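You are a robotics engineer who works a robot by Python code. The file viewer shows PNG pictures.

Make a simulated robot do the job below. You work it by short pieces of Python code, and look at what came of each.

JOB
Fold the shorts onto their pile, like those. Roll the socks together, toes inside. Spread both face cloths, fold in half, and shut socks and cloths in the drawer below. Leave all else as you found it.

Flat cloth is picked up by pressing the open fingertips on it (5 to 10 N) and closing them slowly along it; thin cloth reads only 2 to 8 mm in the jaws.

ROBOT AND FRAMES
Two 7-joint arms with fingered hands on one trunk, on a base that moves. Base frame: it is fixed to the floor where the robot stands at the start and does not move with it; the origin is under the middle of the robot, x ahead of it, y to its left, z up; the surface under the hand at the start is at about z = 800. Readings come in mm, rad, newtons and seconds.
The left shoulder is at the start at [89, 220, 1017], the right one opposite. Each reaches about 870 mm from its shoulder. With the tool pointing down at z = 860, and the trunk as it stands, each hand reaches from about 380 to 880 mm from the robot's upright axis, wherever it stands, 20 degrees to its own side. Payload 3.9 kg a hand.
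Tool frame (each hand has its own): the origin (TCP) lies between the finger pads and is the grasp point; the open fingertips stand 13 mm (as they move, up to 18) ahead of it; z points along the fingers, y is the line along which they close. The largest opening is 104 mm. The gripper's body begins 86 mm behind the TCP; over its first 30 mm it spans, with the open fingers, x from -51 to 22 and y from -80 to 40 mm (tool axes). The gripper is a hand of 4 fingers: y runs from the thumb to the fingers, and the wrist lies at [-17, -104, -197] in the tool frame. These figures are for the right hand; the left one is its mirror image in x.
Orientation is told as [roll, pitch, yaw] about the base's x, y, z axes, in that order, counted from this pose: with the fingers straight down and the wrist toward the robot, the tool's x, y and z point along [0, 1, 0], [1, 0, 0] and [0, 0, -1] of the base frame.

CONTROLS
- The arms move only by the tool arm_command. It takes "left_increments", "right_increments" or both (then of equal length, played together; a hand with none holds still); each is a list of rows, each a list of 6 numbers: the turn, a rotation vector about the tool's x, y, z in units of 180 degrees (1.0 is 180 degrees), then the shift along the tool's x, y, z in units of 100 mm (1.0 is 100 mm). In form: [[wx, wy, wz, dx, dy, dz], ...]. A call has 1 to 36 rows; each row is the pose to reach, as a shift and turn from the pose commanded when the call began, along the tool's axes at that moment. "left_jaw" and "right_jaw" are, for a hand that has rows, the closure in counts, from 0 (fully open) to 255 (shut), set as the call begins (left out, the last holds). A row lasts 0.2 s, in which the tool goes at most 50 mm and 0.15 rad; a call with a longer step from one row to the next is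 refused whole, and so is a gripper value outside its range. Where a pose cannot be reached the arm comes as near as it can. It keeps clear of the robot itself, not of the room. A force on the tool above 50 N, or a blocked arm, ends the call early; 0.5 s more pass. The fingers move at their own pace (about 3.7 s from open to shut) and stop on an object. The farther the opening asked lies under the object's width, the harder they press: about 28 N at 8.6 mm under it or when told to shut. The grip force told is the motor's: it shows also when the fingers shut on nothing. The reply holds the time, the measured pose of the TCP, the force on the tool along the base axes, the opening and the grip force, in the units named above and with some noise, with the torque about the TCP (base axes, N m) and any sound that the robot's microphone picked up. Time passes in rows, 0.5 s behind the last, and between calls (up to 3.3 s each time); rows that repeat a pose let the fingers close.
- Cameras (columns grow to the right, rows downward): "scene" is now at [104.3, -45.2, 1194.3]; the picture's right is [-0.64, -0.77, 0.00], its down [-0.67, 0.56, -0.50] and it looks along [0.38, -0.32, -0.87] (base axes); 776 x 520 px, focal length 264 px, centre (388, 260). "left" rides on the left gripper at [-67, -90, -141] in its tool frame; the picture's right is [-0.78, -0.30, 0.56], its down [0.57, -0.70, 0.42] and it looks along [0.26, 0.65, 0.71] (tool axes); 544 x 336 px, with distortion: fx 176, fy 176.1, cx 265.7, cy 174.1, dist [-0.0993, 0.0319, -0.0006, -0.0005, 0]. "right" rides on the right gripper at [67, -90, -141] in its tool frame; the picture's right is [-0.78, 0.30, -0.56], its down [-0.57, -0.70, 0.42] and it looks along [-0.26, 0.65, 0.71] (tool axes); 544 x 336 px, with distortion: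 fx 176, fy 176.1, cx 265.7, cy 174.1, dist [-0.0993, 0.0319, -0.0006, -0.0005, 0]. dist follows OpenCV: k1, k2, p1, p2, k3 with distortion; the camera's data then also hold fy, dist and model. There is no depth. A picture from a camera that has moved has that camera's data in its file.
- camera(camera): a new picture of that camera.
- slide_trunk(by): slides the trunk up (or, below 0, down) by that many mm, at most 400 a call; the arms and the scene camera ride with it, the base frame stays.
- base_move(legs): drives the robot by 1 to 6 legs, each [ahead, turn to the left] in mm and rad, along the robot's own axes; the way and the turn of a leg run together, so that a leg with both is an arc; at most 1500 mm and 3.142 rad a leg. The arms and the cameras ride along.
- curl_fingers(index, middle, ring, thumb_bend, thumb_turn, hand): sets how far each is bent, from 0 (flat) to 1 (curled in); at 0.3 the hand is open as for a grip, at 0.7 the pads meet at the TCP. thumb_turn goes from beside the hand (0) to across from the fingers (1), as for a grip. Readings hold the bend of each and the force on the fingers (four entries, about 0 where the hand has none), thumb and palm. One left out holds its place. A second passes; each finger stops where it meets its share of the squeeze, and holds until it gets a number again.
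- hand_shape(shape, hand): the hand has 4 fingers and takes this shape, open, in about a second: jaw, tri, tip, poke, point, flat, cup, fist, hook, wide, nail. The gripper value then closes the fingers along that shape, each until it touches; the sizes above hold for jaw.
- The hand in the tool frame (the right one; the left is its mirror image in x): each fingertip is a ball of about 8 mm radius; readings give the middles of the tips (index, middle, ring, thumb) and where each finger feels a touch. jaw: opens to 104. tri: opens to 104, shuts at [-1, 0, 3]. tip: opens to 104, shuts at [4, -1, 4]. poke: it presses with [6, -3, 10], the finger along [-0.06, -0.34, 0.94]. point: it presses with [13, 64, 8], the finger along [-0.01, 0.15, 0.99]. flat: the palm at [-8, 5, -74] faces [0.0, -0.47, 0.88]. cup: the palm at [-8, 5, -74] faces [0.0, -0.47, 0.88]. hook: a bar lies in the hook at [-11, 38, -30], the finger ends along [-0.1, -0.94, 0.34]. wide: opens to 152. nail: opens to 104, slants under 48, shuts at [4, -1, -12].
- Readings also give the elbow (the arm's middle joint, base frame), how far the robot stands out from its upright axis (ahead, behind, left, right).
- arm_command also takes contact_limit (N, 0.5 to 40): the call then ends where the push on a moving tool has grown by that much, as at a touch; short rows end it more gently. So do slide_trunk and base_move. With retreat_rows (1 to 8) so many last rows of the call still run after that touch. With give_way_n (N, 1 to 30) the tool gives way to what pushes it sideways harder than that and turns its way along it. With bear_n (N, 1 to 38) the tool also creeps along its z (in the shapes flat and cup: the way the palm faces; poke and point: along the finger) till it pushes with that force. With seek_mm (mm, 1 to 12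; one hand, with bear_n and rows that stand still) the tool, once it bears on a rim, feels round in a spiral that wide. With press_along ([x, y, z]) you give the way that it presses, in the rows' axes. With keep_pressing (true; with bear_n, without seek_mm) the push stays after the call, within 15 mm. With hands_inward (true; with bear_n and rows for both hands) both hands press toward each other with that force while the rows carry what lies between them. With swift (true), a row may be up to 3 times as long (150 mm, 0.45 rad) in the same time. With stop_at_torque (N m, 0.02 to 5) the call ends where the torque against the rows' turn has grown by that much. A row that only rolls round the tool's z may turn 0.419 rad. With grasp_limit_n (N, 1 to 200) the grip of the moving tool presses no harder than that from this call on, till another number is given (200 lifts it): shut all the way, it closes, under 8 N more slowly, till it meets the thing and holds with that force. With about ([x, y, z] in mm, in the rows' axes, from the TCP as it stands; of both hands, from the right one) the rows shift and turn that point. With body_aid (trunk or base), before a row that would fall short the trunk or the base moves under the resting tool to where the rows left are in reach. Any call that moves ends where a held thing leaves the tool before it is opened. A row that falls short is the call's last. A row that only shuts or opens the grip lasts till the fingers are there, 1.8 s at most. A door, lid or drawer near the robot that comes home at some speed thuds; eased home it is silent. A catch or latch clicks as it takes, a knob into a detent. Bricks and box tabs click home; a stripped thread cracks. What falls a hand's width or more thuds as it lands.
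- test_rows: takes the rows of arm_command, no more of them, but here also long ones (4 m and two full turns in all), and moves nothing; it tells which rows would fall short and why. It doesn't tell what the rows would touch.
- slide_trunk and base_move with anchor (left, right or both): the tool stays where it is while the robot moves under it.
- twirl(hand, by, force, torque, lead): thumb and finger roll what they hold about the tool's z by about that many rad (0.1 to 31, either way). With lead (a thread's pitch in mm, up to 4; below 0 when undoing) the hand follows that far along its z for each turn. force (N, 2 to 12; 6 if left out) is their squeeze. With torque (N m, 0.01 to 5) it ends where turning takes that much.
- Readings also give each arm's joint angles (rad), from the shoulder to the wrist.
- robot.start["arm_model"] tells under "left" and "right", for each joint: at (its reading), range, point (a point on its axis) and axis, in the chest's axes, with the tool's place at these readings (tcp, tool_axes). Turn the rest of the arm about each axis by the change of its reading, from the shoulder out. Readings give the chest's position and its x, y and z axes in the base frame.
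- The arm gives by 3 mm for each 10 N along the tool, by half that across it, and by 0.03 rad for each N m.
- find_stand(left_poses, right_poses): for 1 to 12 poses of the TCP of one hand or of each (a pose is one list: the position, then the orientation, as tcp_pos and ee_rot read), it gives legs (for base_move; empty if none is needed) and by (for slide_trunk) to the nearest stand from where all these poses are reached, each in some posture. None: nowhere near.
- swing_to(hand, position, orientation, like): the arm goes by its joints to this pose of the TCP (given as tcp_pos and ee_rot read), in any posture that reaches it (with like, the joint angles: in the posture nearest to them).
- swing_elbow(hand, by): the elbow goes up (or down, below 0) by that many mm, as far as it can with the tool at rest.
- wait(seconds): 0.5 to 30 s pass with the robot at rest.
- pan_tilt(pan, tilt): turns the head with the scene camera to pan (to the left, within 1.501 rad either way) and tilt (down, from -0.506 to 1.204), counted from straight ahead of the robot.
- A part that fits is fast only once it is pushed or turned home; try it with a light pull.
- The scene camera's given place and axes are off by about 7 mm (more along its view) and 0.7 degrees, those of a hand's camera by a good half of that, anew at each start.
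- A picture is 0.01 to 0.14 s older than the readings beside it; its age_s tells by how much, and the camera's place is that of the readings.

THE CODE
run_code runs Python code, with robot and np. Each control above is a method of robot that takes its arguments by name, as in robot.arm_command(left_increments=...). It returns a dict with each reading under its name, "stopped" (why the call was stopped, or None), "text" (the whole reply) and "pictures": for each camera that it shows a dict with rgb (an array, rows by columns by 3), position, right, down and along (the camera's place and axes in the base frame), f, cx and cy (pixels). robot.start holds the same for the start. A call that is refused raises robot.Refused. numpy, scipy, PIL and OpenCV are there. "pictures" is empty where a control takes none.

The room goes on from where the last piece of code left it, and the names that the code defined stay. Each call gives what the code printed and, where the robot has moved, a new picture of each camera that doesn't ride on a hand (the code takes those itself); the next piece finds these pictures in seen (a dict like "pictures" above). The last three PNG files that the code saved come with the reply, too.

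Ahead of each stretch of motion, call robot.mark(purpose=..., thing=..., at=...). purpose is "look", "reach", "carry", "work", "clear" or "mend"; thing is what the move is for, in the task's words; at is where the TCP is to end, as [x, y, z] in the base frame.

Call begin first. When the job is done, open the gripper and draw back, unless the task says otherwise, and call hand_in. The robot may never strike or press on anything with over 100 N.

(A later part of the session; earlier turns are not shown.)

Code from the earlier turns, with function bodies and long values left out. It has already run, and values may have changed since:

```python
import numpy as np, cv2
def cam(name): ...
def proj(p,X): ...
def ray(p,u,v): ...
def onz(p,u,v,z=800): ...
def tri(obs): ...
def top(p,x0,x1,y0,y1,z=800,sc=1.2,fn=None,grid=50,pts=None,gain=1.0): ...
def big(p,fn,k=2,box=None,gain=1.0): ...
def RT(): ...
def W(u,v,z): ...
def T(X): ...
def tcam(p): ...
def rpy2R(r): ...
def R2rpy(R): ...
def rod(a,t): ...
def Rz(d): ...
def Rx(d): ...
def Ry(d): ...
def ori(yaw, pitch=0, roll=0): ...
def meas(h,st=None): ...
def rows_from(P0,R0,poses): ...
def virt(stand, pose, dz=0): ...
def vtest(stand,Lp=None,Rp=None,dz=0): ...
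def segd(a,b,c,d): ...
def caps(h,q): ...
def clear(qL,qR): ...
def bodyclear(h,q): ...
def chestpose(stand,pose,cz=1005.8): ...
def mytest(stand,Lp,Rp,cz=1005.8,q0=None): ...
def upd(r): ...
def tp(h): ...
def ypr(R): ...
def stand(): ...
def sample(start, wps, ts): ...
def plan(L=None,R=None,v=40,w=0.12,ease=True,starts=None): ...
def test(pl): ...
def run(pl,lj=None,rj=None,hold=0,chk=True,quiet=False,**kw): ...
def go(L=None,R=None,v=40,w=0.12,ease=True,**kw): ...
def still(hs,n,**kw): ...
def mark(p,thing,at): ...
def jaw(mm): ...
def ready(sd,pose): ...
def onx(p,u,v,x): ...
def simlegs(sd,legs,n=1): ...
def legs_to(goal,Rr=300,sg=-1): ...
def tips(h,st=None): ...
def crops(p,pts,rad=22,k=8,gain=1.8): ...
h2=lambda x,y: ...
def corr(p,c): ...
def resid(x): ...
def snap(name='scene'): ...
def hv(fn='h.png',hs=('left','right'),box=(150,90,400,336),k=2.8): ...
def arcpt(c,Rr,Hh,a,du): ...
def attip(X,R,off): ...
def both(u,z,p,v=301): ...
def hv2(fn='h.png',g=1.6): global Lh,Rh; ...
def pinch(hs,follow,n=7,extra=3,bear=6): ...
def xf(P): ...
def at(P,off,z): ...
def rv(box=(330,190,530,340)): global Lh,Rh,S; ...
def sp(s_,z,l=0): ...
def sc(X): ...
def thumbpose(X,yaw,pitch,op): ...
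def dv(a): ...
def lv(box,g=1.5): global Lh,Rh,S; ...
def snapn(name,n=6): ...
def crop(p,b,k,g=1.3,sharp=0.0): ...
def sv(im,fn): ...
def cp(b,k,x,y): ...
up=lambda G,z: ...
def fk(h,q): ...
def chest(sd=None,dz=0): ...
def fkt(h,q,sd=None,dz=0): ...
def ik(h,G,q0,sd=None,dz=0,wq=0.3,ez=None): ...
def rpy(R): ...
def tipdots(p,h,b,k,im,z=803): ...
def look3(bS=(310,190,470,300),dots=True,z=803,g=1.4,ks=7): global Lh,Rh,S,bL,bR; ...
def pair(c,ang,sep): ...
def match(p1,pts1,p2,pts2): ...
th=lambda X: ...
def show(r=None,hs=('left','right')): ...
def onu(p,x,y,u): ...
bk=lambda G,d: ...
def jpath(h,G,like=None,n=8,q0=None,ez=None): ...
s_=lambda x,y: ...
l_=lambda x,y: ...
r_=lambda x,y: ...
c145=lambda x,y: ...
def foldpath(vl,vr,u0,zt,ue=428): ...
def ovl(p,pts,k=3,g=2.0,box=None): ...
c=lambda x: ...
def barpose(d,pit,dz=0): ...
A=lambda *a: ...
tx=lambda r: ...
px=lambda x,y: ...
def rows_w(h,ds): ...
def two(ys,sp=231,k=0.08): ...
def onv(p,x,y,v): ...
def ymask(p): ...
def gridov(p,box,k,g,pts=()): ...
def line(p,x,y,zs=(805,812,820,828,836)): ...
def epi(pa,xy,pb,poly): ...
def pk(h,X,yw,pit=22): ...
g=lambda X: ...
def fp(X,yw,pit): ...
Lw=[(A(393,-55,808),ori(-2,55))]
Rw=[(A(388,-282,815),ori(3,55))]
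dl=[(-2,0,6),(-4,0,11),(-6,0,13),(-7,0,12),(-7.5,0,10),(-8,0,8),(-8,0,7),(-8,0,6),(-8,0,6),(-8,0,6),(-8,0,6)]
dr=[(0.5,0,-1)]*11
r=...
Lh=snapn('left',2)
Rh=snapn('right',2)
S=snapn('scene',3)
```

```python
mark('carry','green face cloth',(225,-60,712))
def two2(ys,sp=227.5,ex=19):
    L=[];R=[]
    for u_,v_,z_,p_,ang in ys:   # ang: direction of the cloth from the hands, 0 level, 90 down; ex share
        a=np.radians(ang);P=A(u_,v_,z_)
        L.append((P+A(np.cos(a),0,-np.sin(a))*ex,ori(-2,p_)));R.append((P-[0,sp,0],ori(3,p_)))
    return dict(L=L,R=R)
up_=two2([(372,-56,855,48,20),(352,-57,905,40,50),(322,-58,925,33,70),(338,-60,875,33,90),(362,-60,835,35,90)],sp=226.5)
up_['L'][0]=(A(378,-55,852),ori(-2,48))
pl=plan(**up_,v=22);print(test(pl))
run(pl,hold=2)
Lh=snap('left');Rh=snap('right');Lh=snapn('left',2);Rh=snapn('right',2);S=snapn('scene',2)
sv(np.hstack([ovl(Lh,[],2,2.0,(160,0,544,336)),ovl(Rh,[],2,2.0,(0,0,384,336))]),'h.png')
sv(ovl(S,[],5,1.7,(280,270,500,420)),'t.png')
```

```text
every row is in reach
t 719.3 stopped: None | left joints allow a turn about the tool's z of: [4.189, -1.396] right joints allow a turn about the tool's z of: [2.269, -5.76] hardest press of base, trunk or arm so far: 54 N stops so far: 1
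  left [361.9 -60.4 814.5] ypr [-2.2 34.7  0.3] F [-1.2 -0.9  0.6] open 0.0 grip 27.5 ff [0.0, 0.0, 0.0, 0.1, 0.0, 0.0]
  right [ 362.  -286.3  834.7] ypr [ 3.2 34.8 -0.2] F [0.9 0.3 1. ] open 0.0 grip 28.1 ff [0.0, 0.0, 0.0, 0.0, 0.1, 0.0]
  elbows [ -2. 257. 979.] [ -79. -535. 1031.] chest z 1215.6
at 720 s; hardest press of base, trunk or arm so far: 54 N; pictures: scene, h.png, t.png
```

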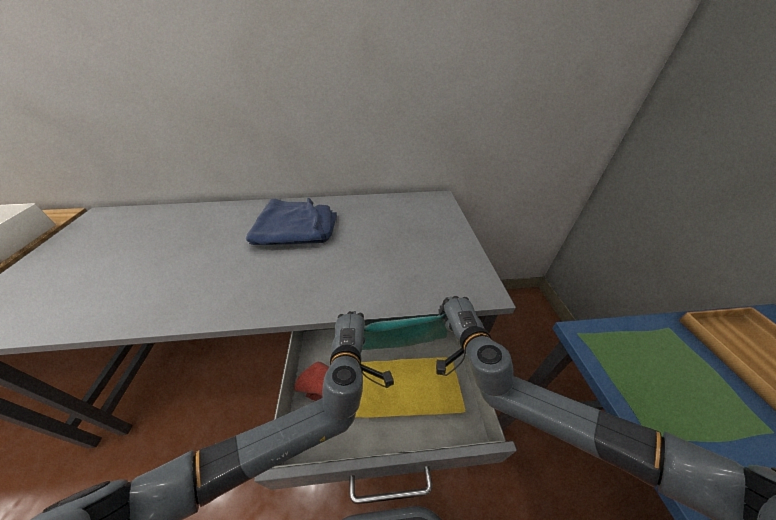

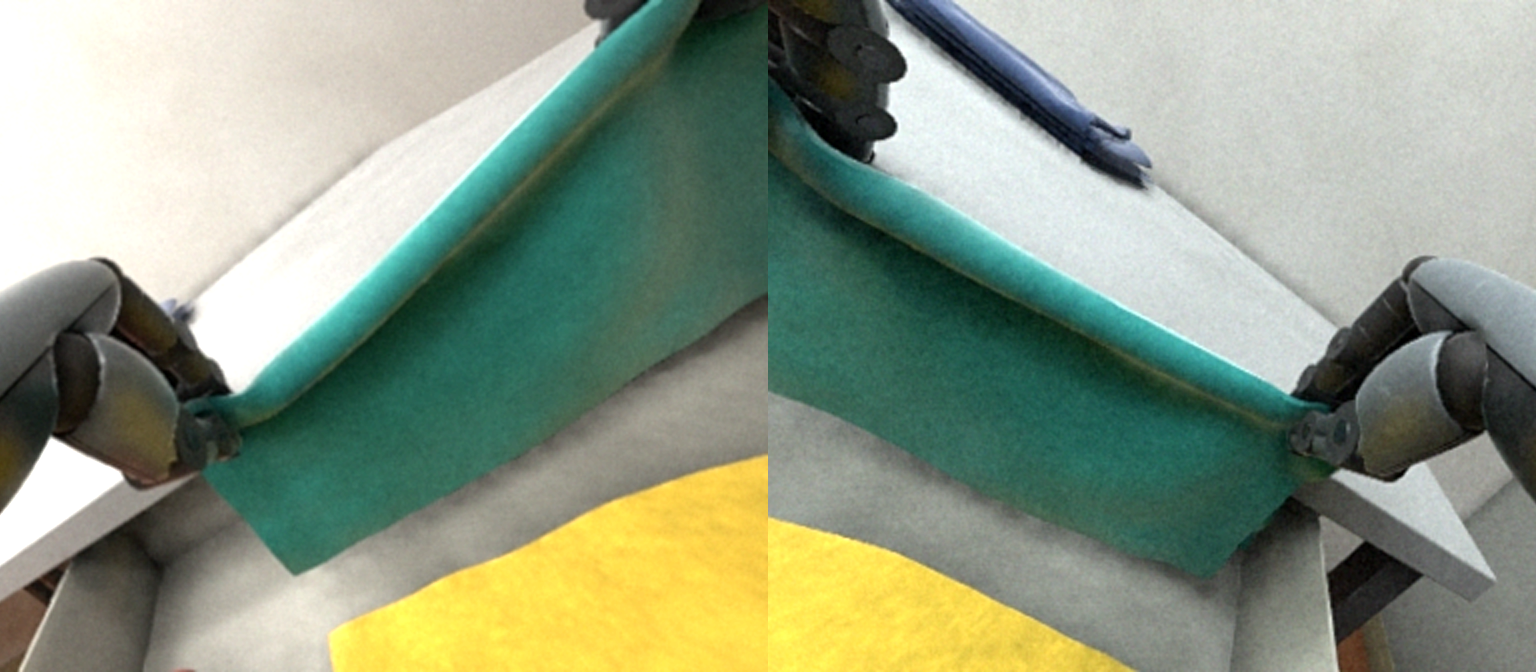

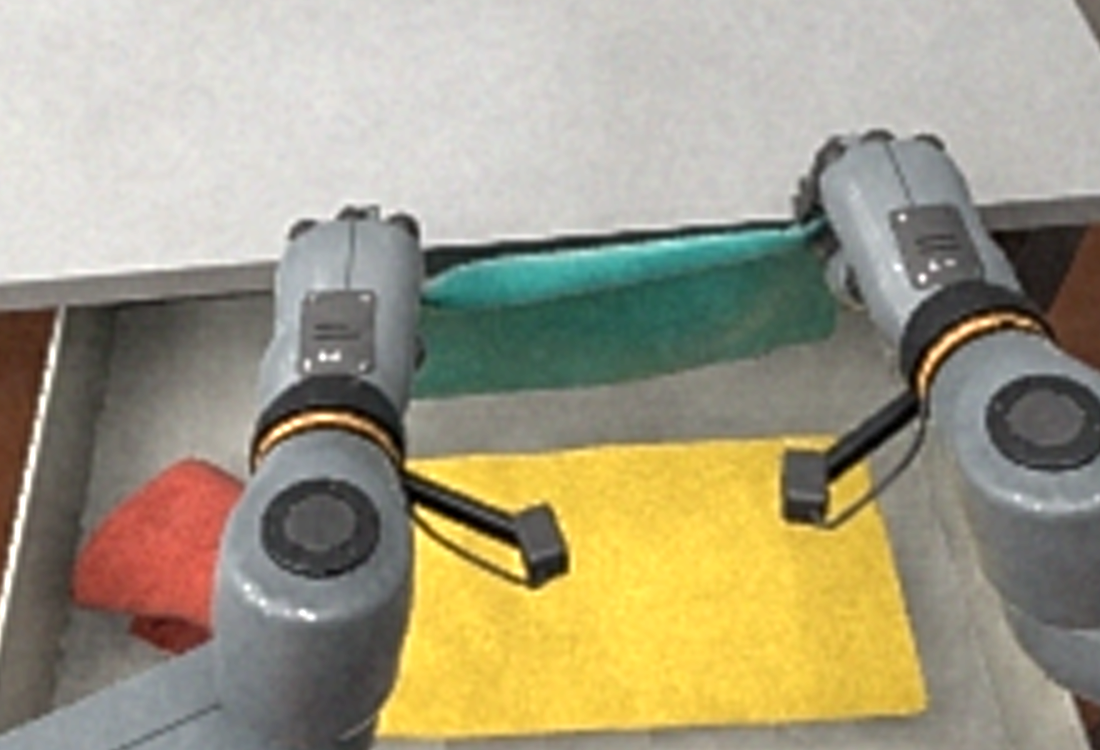

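```python
for uu in (365,380,395):
    print(uu,onu(Lh,307.5,286.5,uu).round(),onu(Rh,221.5,288.5,uu).round(),onu(Lh,160+560/2,430/2,uu).round(),onu(Rh,(960-768)/2,477/2,uu).round(),onu(S,280+560/5-.5,270+388/5-.5,uu).round(),onu(S,280+832/5-.5,270+338/5-.5,uu).round())
```

```text
365 [365. -32. 692.] [ 365. -311.  708.] [ 365. -200.  691.] [ 365. -159.  681.] [ 365. -151.  691.] [ 365. -314.  720.]
380 [380. -23. 674.] [ 380. -320.  690.] [ 380. -208.  674.] [ 380. -153.  661.] [ 380. -152.  665.] [ 380. -322.  694.]
395 [395. -14. 657.] [ 395. -328.  672.] [ 395. -215.  656.] [ 395. -147.  641.] [ 395. -154.  638.] [ 395. -330.  668.]
at 720 s; hardest press of base, trunk or arm so far: 54 N; pictures: none, as the robot has not moved
```

```python
lay_=two2([(366,-60,817,35,90),(328,-60,805,32,70),(282,-60,787,28,55),(245,-60,763,24,42),(223,-60,737,21,28),(212,-60,715,19,16),(210,-60,711,19,12)],sp=227,ex=11)
pl=plan(**lay_,v=14);print(test(pl))
run(pl)
Lh=snapn('left',3);Rh=snapn('right',3);S=snapn('scene',4)
sv(np.hstack([ovl(Lh,[],2,2.0,(160,0,544,336)),ovl(Rh,[],2,2.0,(0,0,384,336))]),'h.png')
top(S,60,480,-400,180,z=684,sc=1.9,fn='t.png',gain=1.6);
```

```text
every row is in reach
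t 724.2 stopped: None | left joints allow a turn about the tool's z of: [4.189, -1.571] right joints allow a turn about the tool's z of: [2.269, -0.698] hardest press of base, trunk or arm so far: 54 N stops so far: 1
  left [221.  -60.  708.1] ypr [-2.  19.1  0.2] F [-0.5 -0.6  0.4] open 0.0 grip 27.6 ff [0.0, 0.1, 0.0, 0.0, 0.0, 0.1]
  right [ 210.2 -286.5  710.7] ypr [ 2.8 19.1  0.4] F [0.6 0.7 0.8] open 0.0 grip 28.0 ff [0.1, 0.0, 0.0, 0.0, 0.1, 0.0]
  elbows [-70. 265. 961.] [-147. -538. 1033.] chest z 1215.5
at 724 s; hardest press of base, trunk or arm so far: 54 N; pictures: scene, h.png, t.png
```

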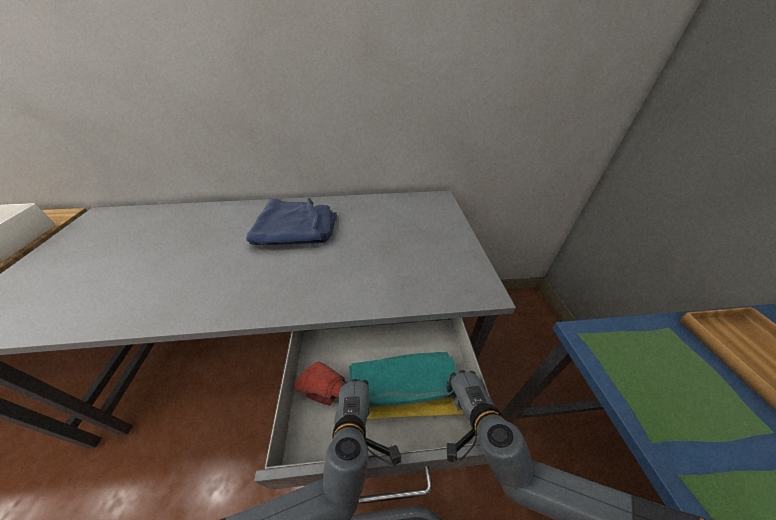

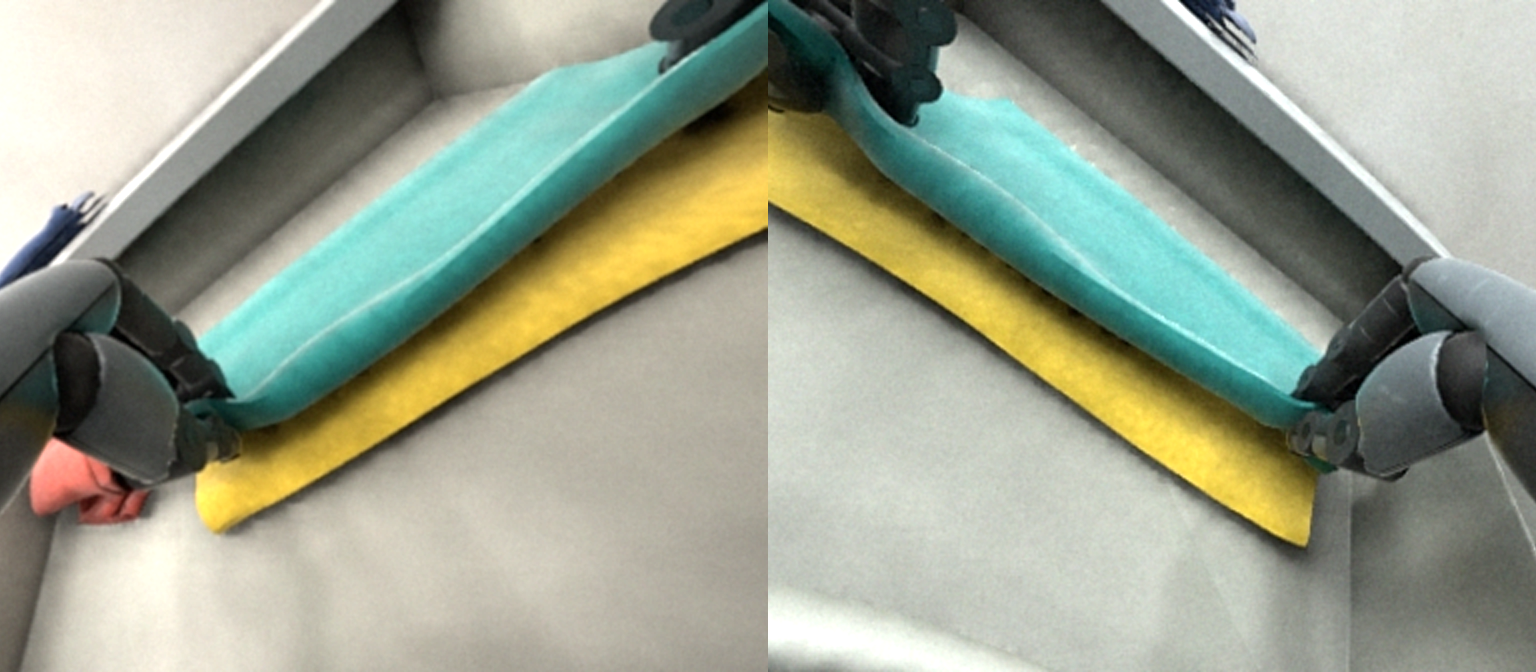

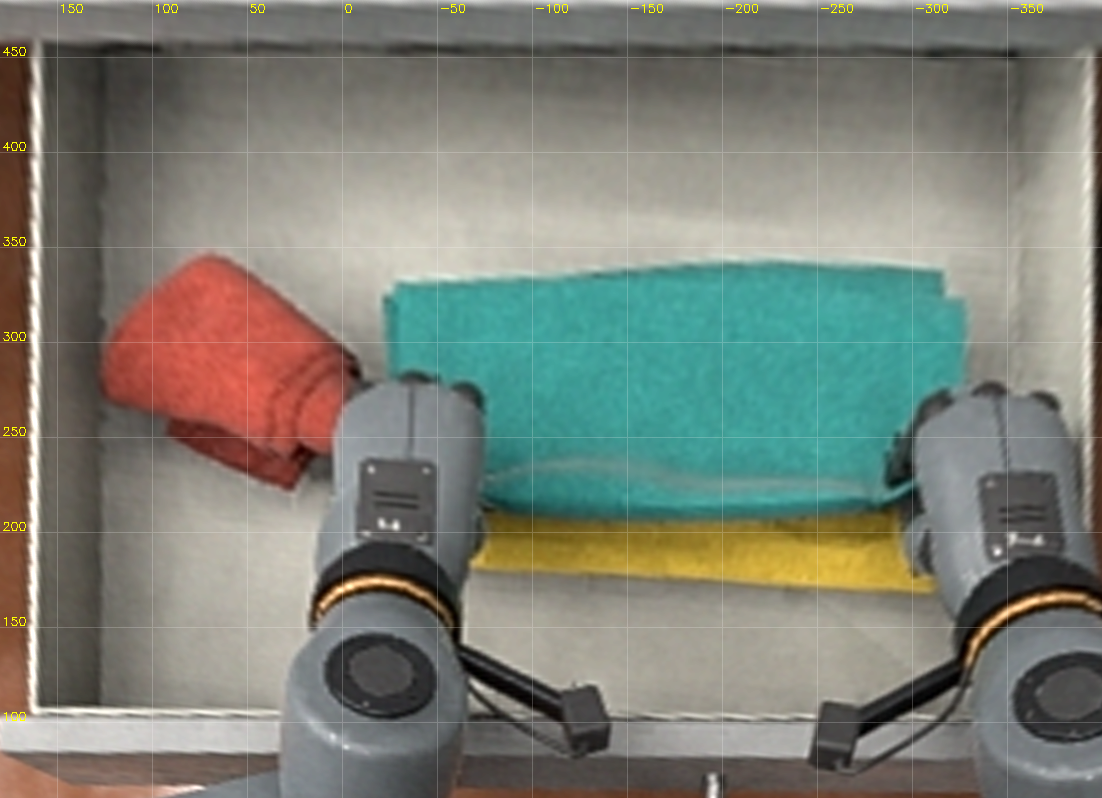

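```python
mark('clear','green face cloth',(215,-20,860))
PLc,RLc=tp('left');PRc,RRc=tp('right')
seq=[(-1,-1,18),(-4,-3,17),(-8,-4,15),(-12,-4,13),(-15,-3,12),(-18,-1,11),(-21,4,10),(-24,13,10),(-26,28,10),(-26,50,11),(-24,76,12),(-20,102,14),(-16,122,15),(-14,130,15)]
lat=[0]*9+[3,12,26,38,42]
Lr=[(PLc+A(a,l*1.6,z),ori(-2-l*.15,p_)) for (a,z,p_),l in zip(seq,lat)];Rr=[(PRc+A(a,-l*.3,z),ori(3,p_)) for (a,z,p_),l in zip(seq,lat)]
run({'left':Lr,'right':Rr},lj=jaw(38),rj=jaw(38))
Lh=snapn('left',4);Rh=snapn('right',4);S=snapn('scene',6)
sv(np.hstack([ovl(Lh,[],2,1.8,(160,0,544,336)),ovl(Rh,[],2,1.8,(0,0,384,336))]),'h.png')
top(S,60,480,-400,180,z=686,sc=1.9,fn='t.png',gain=1.6);
```

```text
t 727.5 stopped: None | left joints allow a turn about the tool's z of: [1.745, -1.745] right joints allow a turn about the tool's z of: [1.92, -5.934] hardest press of base, trunk or arm so far: 54 N stops so far: 1
  left [207.1   7.5 837.9] ypr [-8.4 15.   0.1] F [-0.6 -0.3 -0.1] open 38.9 grip 0.0 ff [0.0, 0.0, 0.1, 0.1, 0.0, 0.0]
  right [ 196.  -298.6  840.3] ypr [ 2.9 14.9  0. ] F [0.4 0.1 0.4] open 38.3 grip 0.1 ff [0.0, 0.1, 0.0, 0.0, 0.0, 0.1]
  elbows [ -83.  359. 1036.] [-142. -588. 1121.] chest z 1215.4
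at 727 s; hardest press of base, trunk or arm so far: 54 N; pictures: scene, h.png, t.png
```

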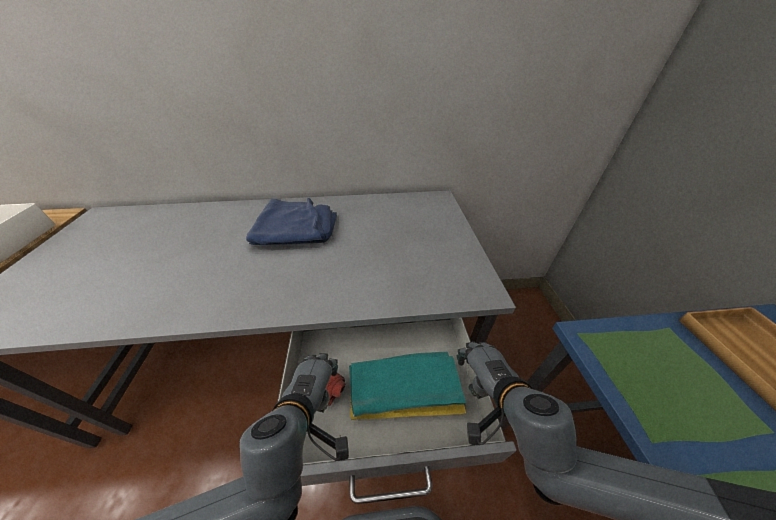

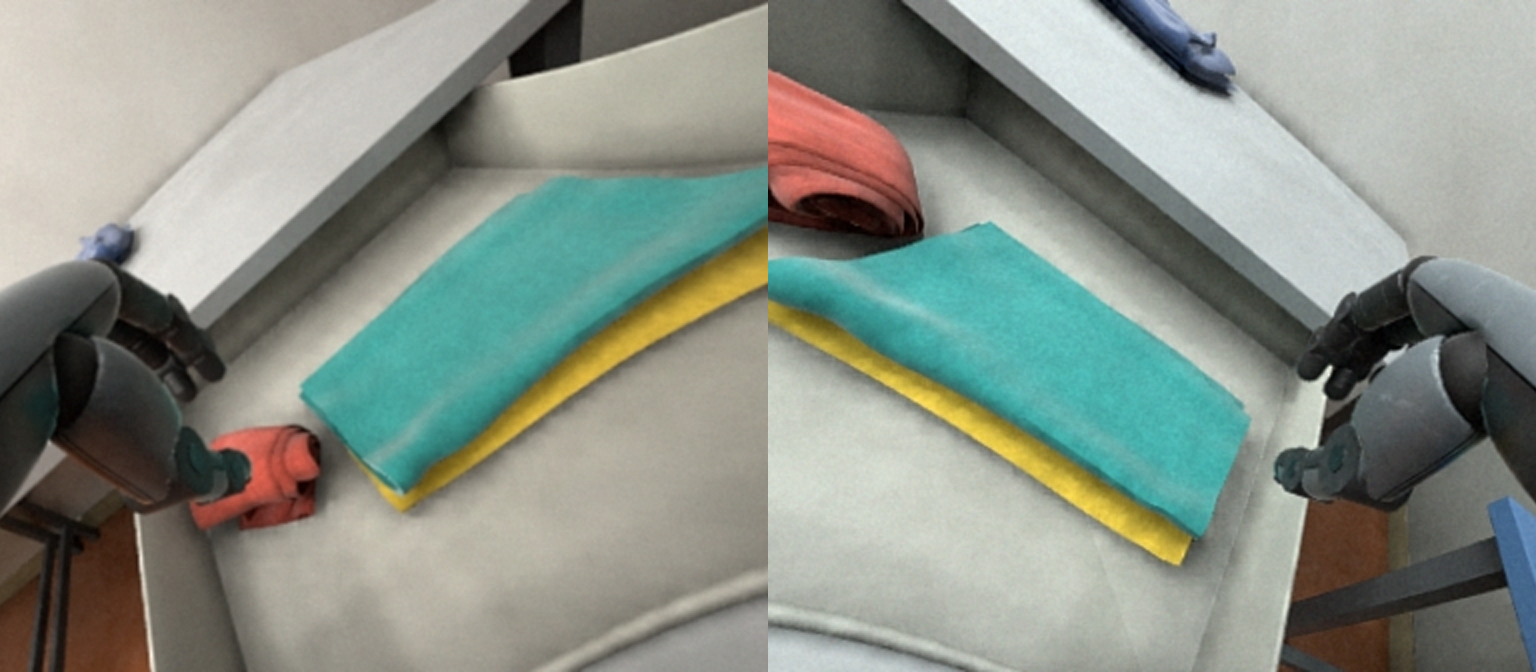

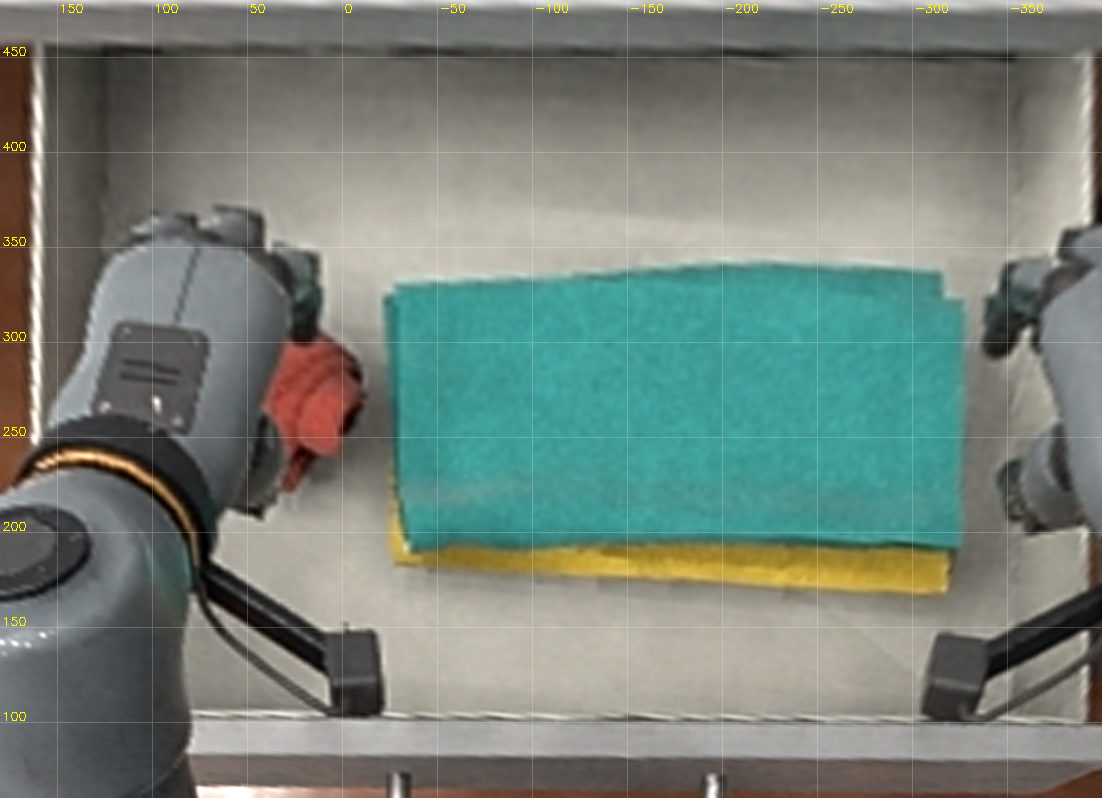

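```python
sv(gridov(S,(340,470,450,515),9,1.6),'t.png')
a=S['rgb'].astype(float).mean(2)
for x in (370,390,410):
    col=a[488:508,x];y=488+float((np.arange(20)*np.clip(col-np.median(col),0,None)**2).sum()/(np.clip(col-np.median(col),0,None)**2).sum());print(x,round(y,1),onz(S,x,y,711.5).round(1))
ub=27
Rw=[(A(110,-215,850),ori(2,22)),(A(28,-135,815),ori(0,27)),(A(20,-117,755),ori(0,29)),(A(19,-117,724),ori(0,30))]
Lw=[(A(215,100,865),ori(-12,18)),(A(225,190,885),ori(-16,22)),(A(228,215,890),ori(-18,24))]
pl=plan(L=Lw,R=Rw,v=34);print(test(pl))
```

```text
370 498.3 [ 28.3 -69.1 711.5]
390 495.6 [  28.4 -109.6  711.5]
410 493.4 [  27.5 -150.4  711.5]
every row is in reach
at 727 s; hardest press of base, trunk or arm so far: 54 N; pictures: scene, t.png
```

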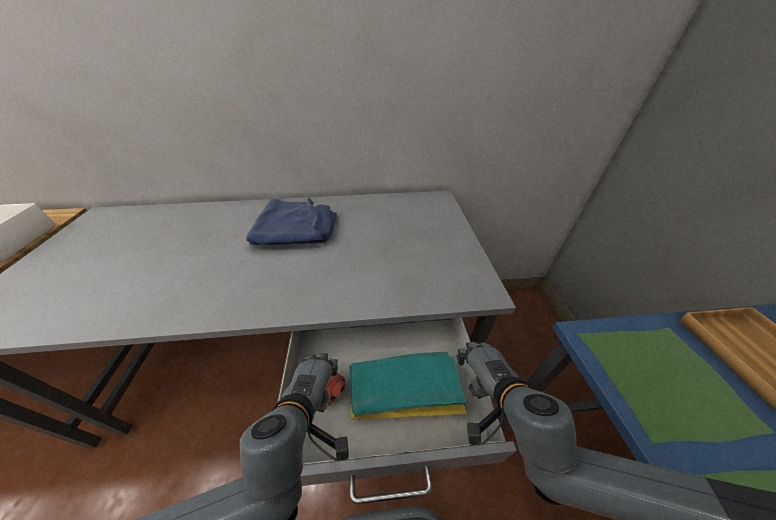

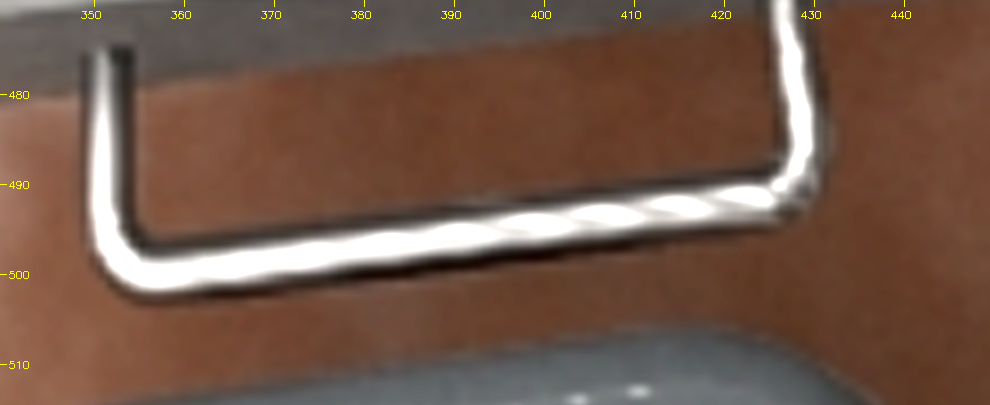

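```python
print(tp('left'), tp('right'))
print(stand())
print(test(pl))
```

```text
(array([207.1,   7.5, 837.9]), array([[ 0.1,  1. ,  0.3],
       [ 1. , -0.1, -0. ],
       [ 0. ,  0.3, -1. ]])) (array([ 196. , -298.6,  840.3]), array([[-0. ,  1. ,  0.3],
       [ 1. ,  0. ,  0. ],
       [ 0. ,  0.3, -1. ]]))
(np.float64(-191.30785285011015), np.float64(-90.87378850846154), 0.15873199601389834)
every row is in reach
at 727 s; hardest press of base, trunk or arm so far: 54 N; pictures: scene
```

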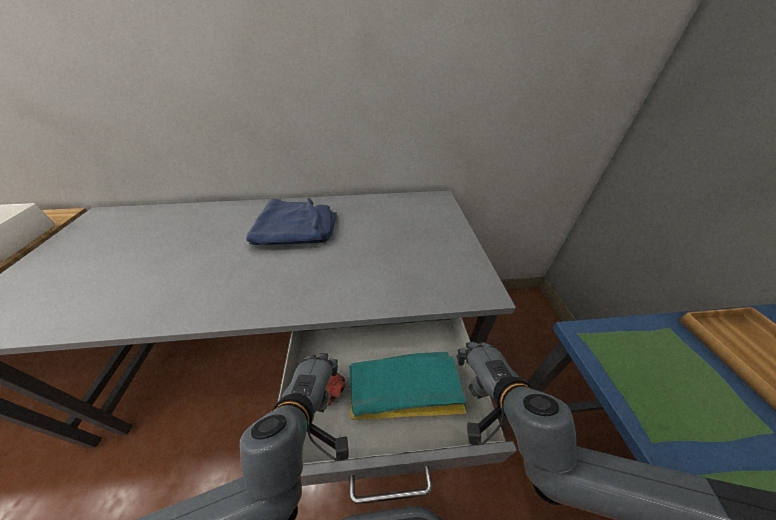

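```python
mark('reach','drawer handle',(31,-117,707))
r=run(pl)
print(tips('right'))
p=robot.camera(camera='right')['pictures']['right']
from PIL import Image
Image.fromarray(p['rgb']).resize((1088,672)).save('rh.png')
print(barpose(336,32), barpose(0,52))
```

```text
t 730.4 stopped: None | left joints allow a turn about the tool's z of: [0.0, -2.269] right joints allow a turn about the tool's z of: [0.175, -4.363] hardest press of base, trunk or arm so far: 54 N stops so far: 1
  left [227.1 215.6 889. ] ypr [-17.7  24.1  -0.3] F [-1.  -0.2  0.1] open 38.9 grip 0.1 ff [0.0, 0.0, 0.0, 0.1, 0.1, 0.0]
  right [  19.  -118.5  723.4] ypr [ 0.3 30.1 -0.2] F [ 0.7 -0.3  0.8] open 38.3 grip 0.1 ff [0.0, 0.0, 0.1, 0.0, 0.0, 0.1]
  elbows [-101.  410. 1298.] [-223. -445.  977.] chest z 1215.7
[[  44.  -108.8  733.1]
 [  44.  -129.   733.5]
 [  42.8 -150.4  736.8]
 [  -3.8 -118.9  706.5]]
(array([  31. , -116.5,  707.6]), array([[ 0. ,  0.8,  0.5],
       [ 1. ,  0. ,  0. ],
       [ 0. ,  0.5, -0.8]])) (array([ 368.1, -116.5,  708.9]), array([[ 0. ,  0.6,  0.8],
       [ 1. ,  0. ,  0. ],
       [ 0. ,  0.8, -0.6]]))
at 730 s; hardest press of base, trunk or arm so far: 54 N; pictures: scene, rh.png
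```

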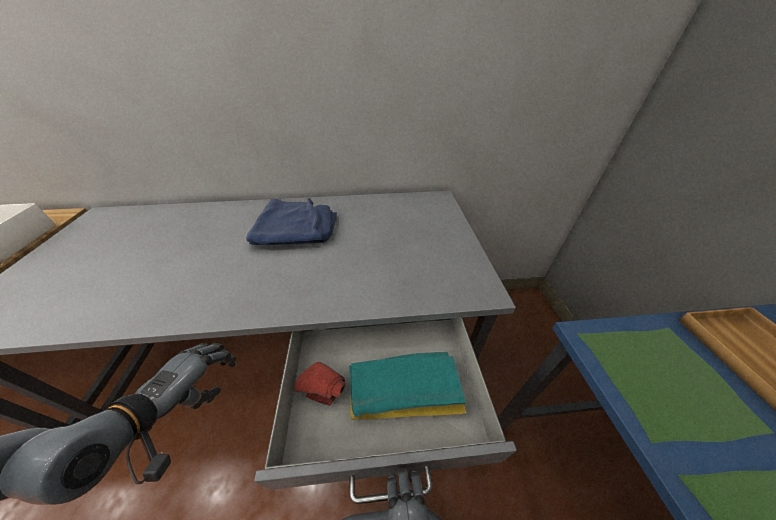

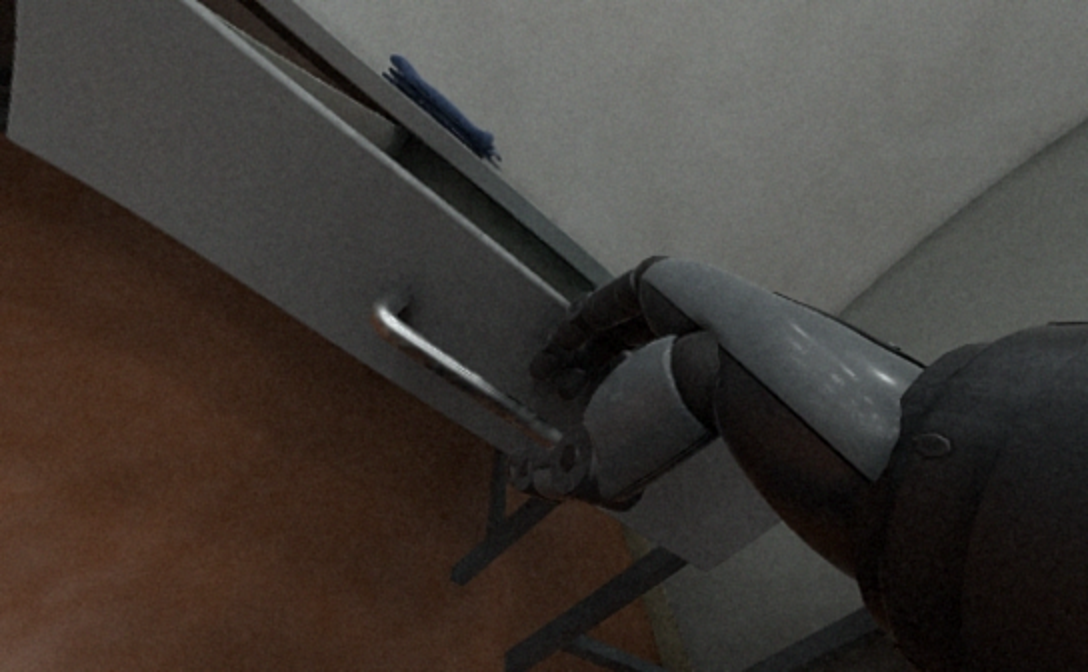

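```python
pr=snap('right'); ps=snap('scene')
pts=[(28,v,711.5) for v in np.linspace(-35,-192,8)]
sv(ovl(pr,pts,3,1.8),'a.png')
sv(ovl(ps,pts,5,1.3,(320,430,470,520)),'b.png')
st={'right':barpose(336,32)}
pp=plan(R=[barpose(336,32),barpose(250,37),barpose(150,44),barpose(40,51),barpose(-6,52)],v=30)
print(test(pp))
```

```text
every row is in reach
at 730 s; hardest press of base, trunk or arm so far: 54 N; pictures: scene, a.png, b.png
```

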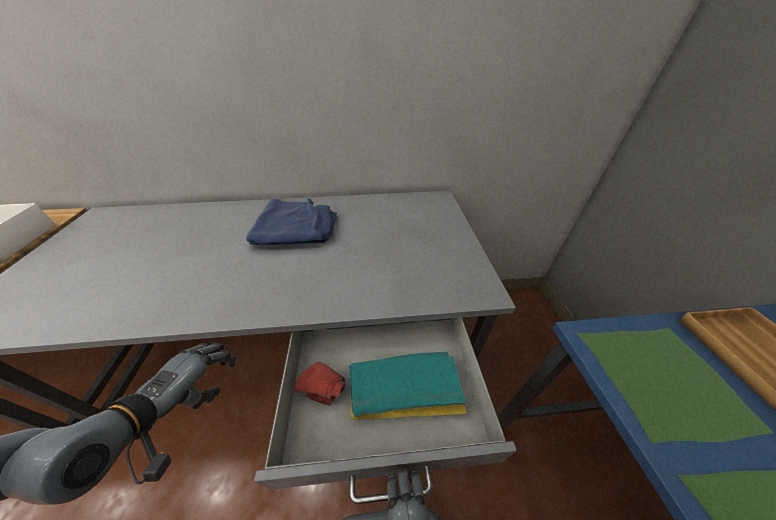

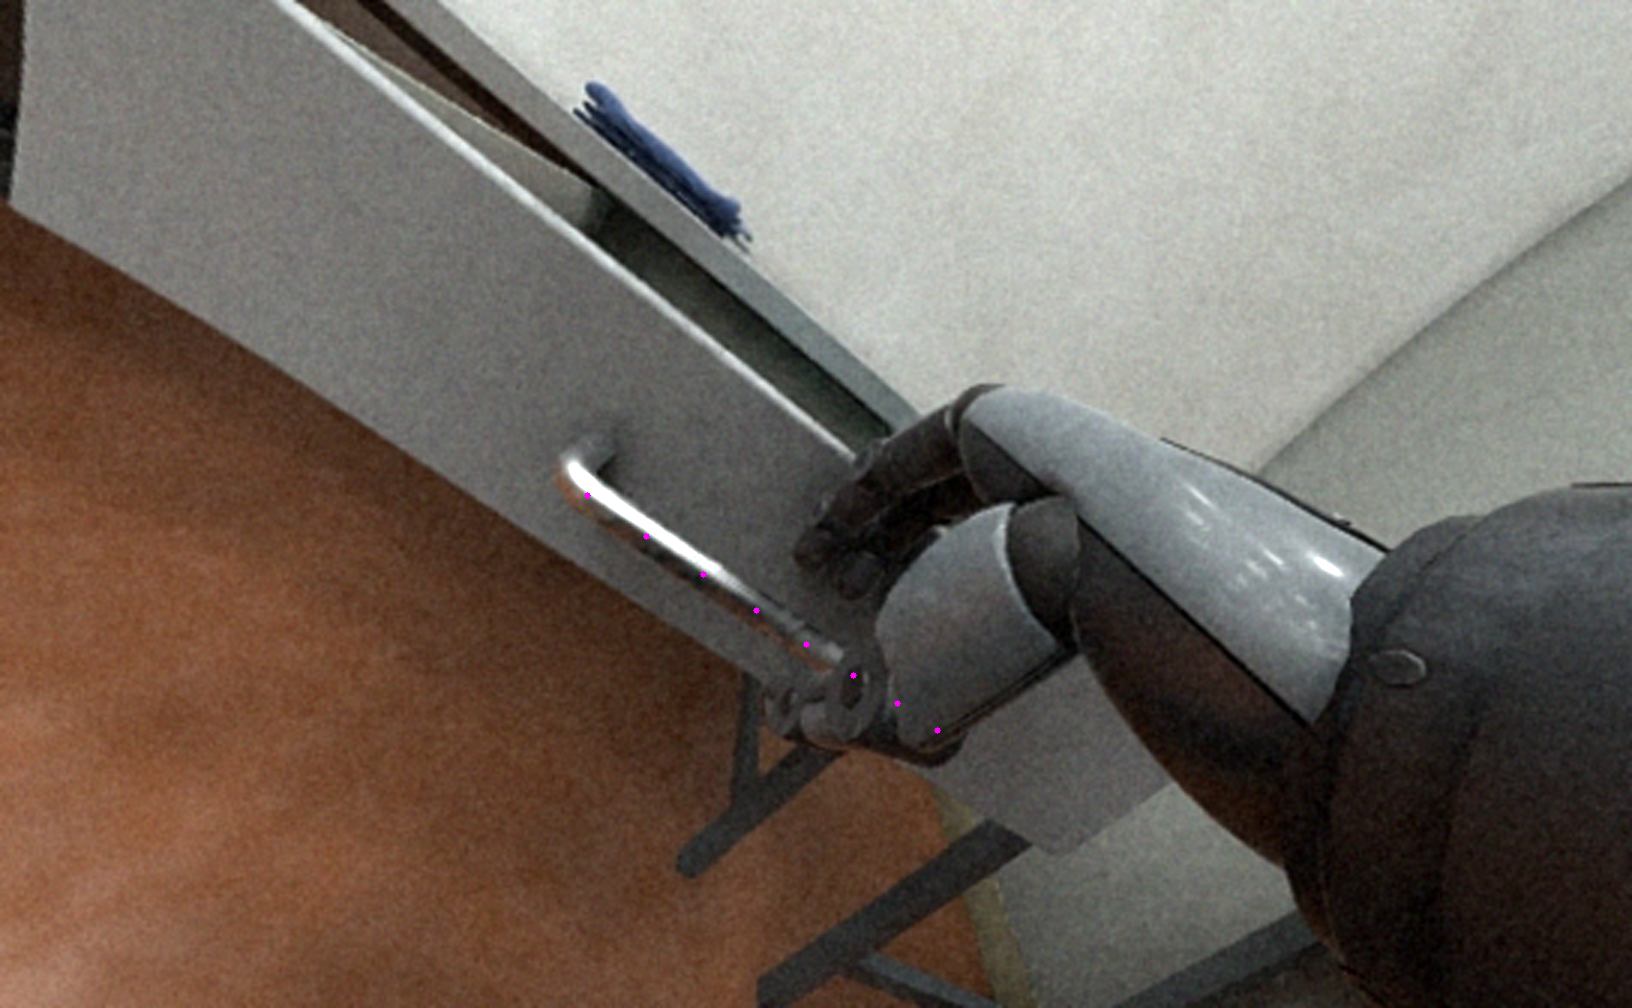

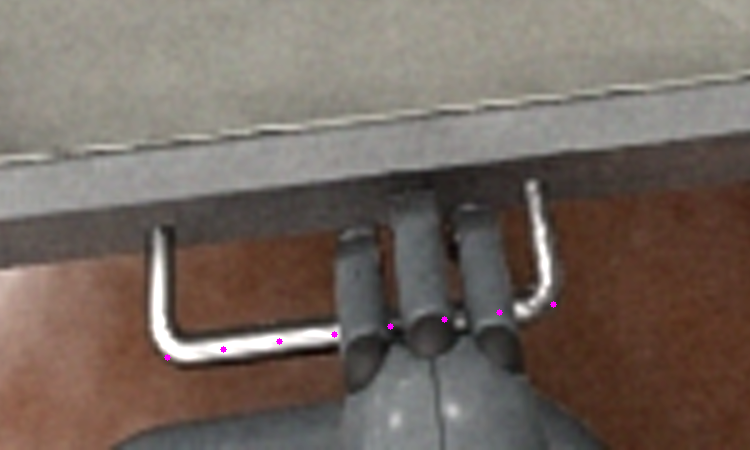

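```python
P,R=barpose(336.5,32)
pl=plan(R=[(P,R)],v=9,ease=False)
print(len(pl['right']))
r=run(pl,rj=jaw(32))
r=run({'right':[(P,R)]},rj=255,hold=3,grasp_limit_n=200)
print(tips('right'))
pr=snap('right'); sv(ovl(pr,[],2,1.8),'a.png')
```

```text
3
t 731.4 stopped: None | right joints allow a turn about the tool's z of: [0.349, -4.363] hardest press of base, trunk or arm so far: 54 N stops so far: 1
  right [  28.7 -116.   707.9] ypr [ 0.2 32.1  0.1] F [-2.1 -0.   1.3] open 30.2 grip 0.1 ff [0.0, 3.2, 0.0, 0.1, 0.1, 0.1]
  elbows [-101.  410. 1298.] [-214. -437.  969.] chest z 1215.5
t 732.6 stopped: None | right joints allow a turn about the tool's z of: [0.524, -4.363] hardest press of base, trunk or arm so far: 54 N stops so far: 1
  right [  31.6 -117.1  706.9] ypr [-0.3 32.1  0.1] F [-0.2 -0.4  1.1] open 0.0 grip 16.0 ff [0.9, 0.0, 0.0, 0.0, 2.1, 0.0]
  elbows [-101.  410. 1298.] [-214. -436.  969.] chest z 1215.7
[[  38.1 -109.9  706.6]
 [  38.8 -127.1  707.2]
 [  41.4 -147.   712.4]
 [  23.6 -117.2  697.4]]
at 733 s; hardest press of base, trunk or arm so far: 54 N; pictures: scene, a.png
```

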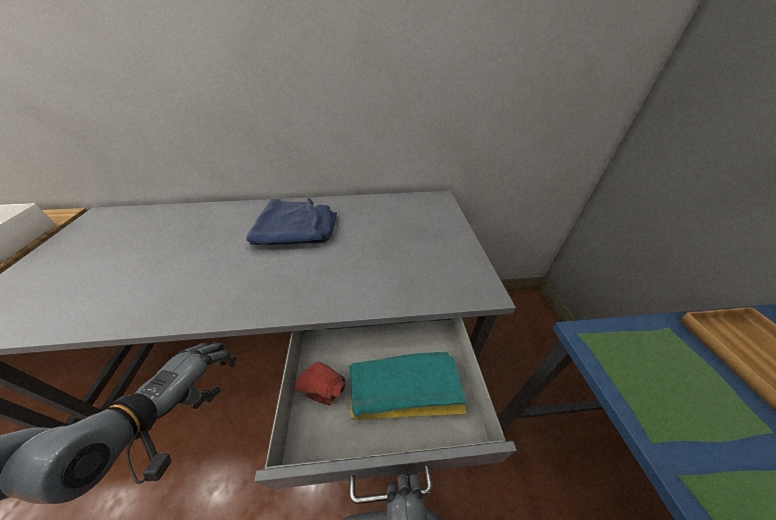

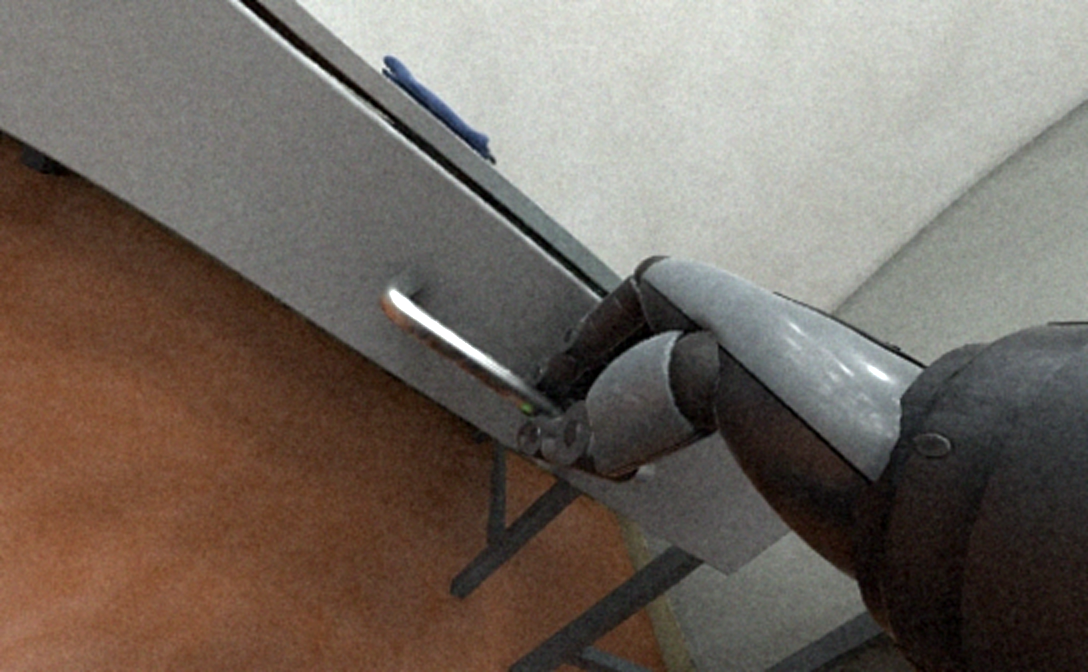

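```python
mark('work','drawer',tuple(barpose(0,52)[0]))
pl=plan(R=[barpose(250,37),barpose(150,44),barpose(32,52)],v=22)
print(len(pl['right']))
r=run(pl)
print(r['text'][-600:])
pr=snap('right'); sv(ovl(pr,[],2,1.8),'a.png')
```

```text
16
t 736.2 stopped: None | right joints allow a turn about the tool's z of: [1.047, -2.618] hardest press of base, trunk or arm so far: 54 N stops so far: 1
  right [ 335.2 -118.1  704. ] ypr [ 0.6 51.6 -0.7] F [-2.6 -4.3 -2.9] open 0.0 grip 28.2 ff [5.8, 0.0, 2.9, 0.1, 26.6, 0.0]
  elbows [-101.  410. 1299.] [ -37. -370.  941.] chest z 1215.3
ouch: [[8.4, 4.4, -11.9], -, [-29.9, 1.8, -7.9], [1.0, -5.7, -5.7]]
right_joint angles: [0.223, 0.298, -1.159, 1.026, -1.566, -1.089, 2.354]
right_elbow: [-158.9, -336.2, 941.2]
right joints allow a turn about the tool's z of: [1.047, -2.618]
trunk travel left (down, up): [-669.0, 271.0]
robot x, y, heading: [-210.7, -21.5, -0.339]
stands out: [540.0, 240.0, 570.0, 360.0]
chest position: [-206.9, -23.4, 1215.3]
chest axes: [[0.9427, -0.3336, -0.001], [0.3336, 0.9427, 0.0004], [0.0008, -0.0007, 1.0]]
head pan, tilt: [-0.098, 0.75]
hardest press of base, trunk or arm so far: 54 N
stops so far: 1
at 737 s; hardest press of base, trunk or arm so far: 54 N; pictures: scene, a.png
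```

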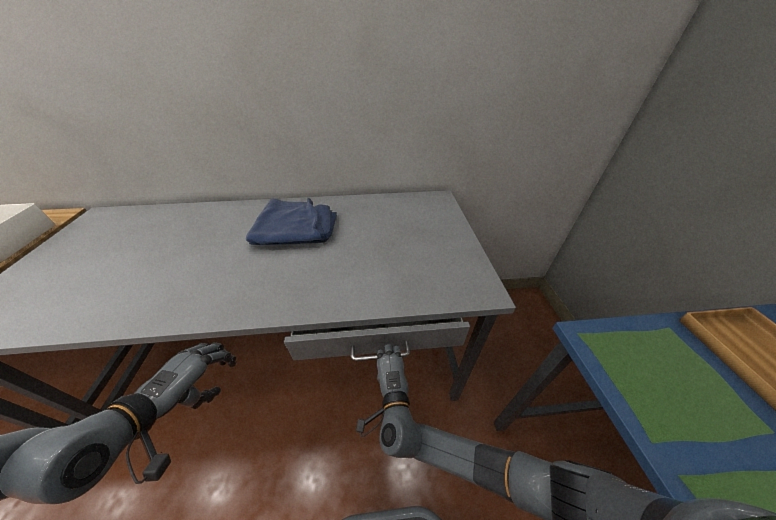

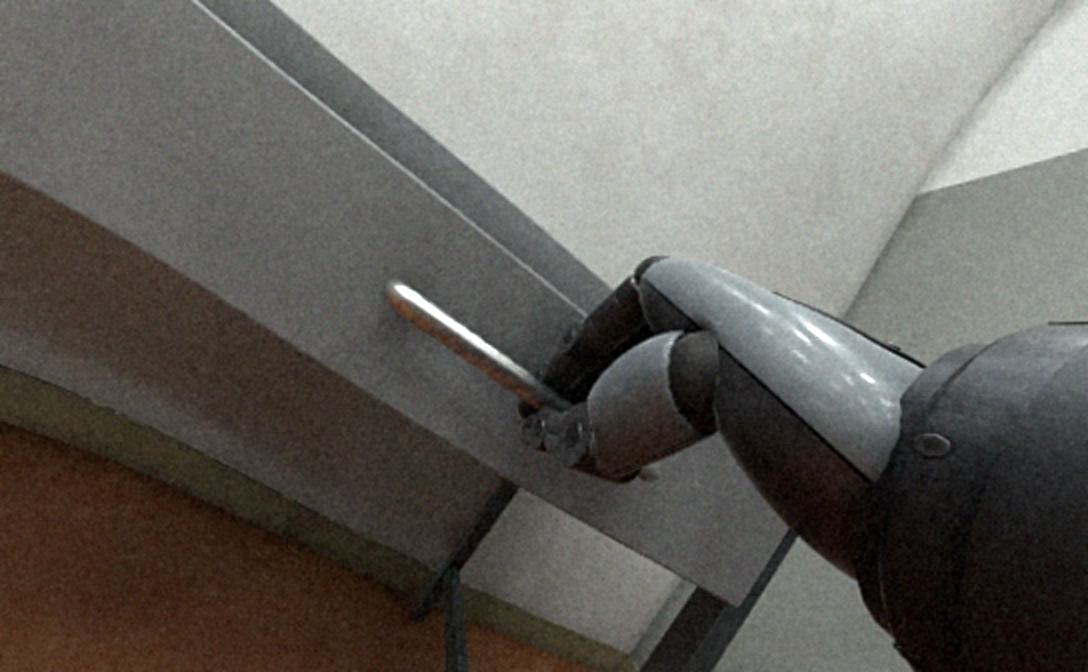

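```python
P,R=tp('right')
offs=[4.5*i for i in range(1,7)]+[27+2.5*i for i in range(1,9)]
pl={'right':[(P+np.array([d,-0.02*d,0]),R) for d in offs]}
r=run(pl,contact_limit=9)
print(r['text'][:900])
pr=snap('right'); sv(ovl(pr,[(364,v,711.5) for v in np.linspace(-35,-192,8)],2,1.8),'a.png')
ps=snap('scene'); sv(ovl(ps,[(364,v,711.5) for v in np.linspace(-35,-192,8)],5,1.5,(270,290,490,400)),'b.png')
```

```text
t 740.2 stopped: stopped in row 14 (right hand): the force on the tool changed by as much as was asked; the commanded pose now lies on the row's line, as far along as the tool got | right joints allow a turn about the tool's z of: [0.873, -2.618] heard: thud hardest press of base, trunk or arm so far: 54 N stops so far: 1 stopped in row 14 (right hand): the force on the tool changed by as much as was asked; the commanded pose now lies on the row's line, as far along as the tool got
  right [ 376.1 -118.2  701.7] ypr [ 1.  51.6 -1. ] F [-0.6  0.1  1.6] open 0.0 grip 28.2 ff [6.2, 0.0, 0.8, 0.0, 27.0, 0.0]
  elbows [-101.  410. 1298.] [ -10. -353.  947.] chest z 1215.3
time: 740.2
left_tcp_pos: [286.7, 127.3, 888.7]
left_ee_rot: [-0.005, -0.421, -0.649]
left_contact_force: [-1.3, 0.1, -0.1]
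left_torque: [-0.02, -0.14, 0.11]
left_opening: 38.9
left_grasp_force: 0.0
left_shape: jaw
left_bend: [0.55, 0.56, 0.56, 0.55, 1.0]
left_finger forces: [0.0, 0.1, 0.0, 0.1, 0.0, 0.1]
left_fingertips: [[-8.7, 27.2, 4.4], [10.8, 27.4, 3.8], [32.5, 26.9, 0.2], [-0.5, -28.2, 2.3]]
left_joint angles: [-0.447, 1.943, -0.476, 2.133, -1.391, -0.487, 2.922]
left_elbow: [41.9, 420.1, 1298.0]
right_tcp_pos: [314.7, -237.4, 701.7]
right_ee_rot: [-0.018, -0.901, -0.325]
right_contact_force: [-0.5, 0.3, 1.6]
right_torque: [0.1, 0.16, 0.09]
right_opening: 0.0
right_grasp_force: 28.2
right_shape: jaw
right_bend: [0.71, 0.73, 0.72, 0.69, 1.0]
right_finger forces: [6.2, 0.0, 0.8, 0.0, 27.0, 0.0]
right_fingertips: [[6.6, 2.2, 3.1], [-10.8, 0.1, 1.2], [-28.6, 0.0, -0.8], [-0.8, -6.0, 1
at 740 s; hardest press of base, trunk or arm so far: 54 N; pictures: scene, a.png, b.png
```

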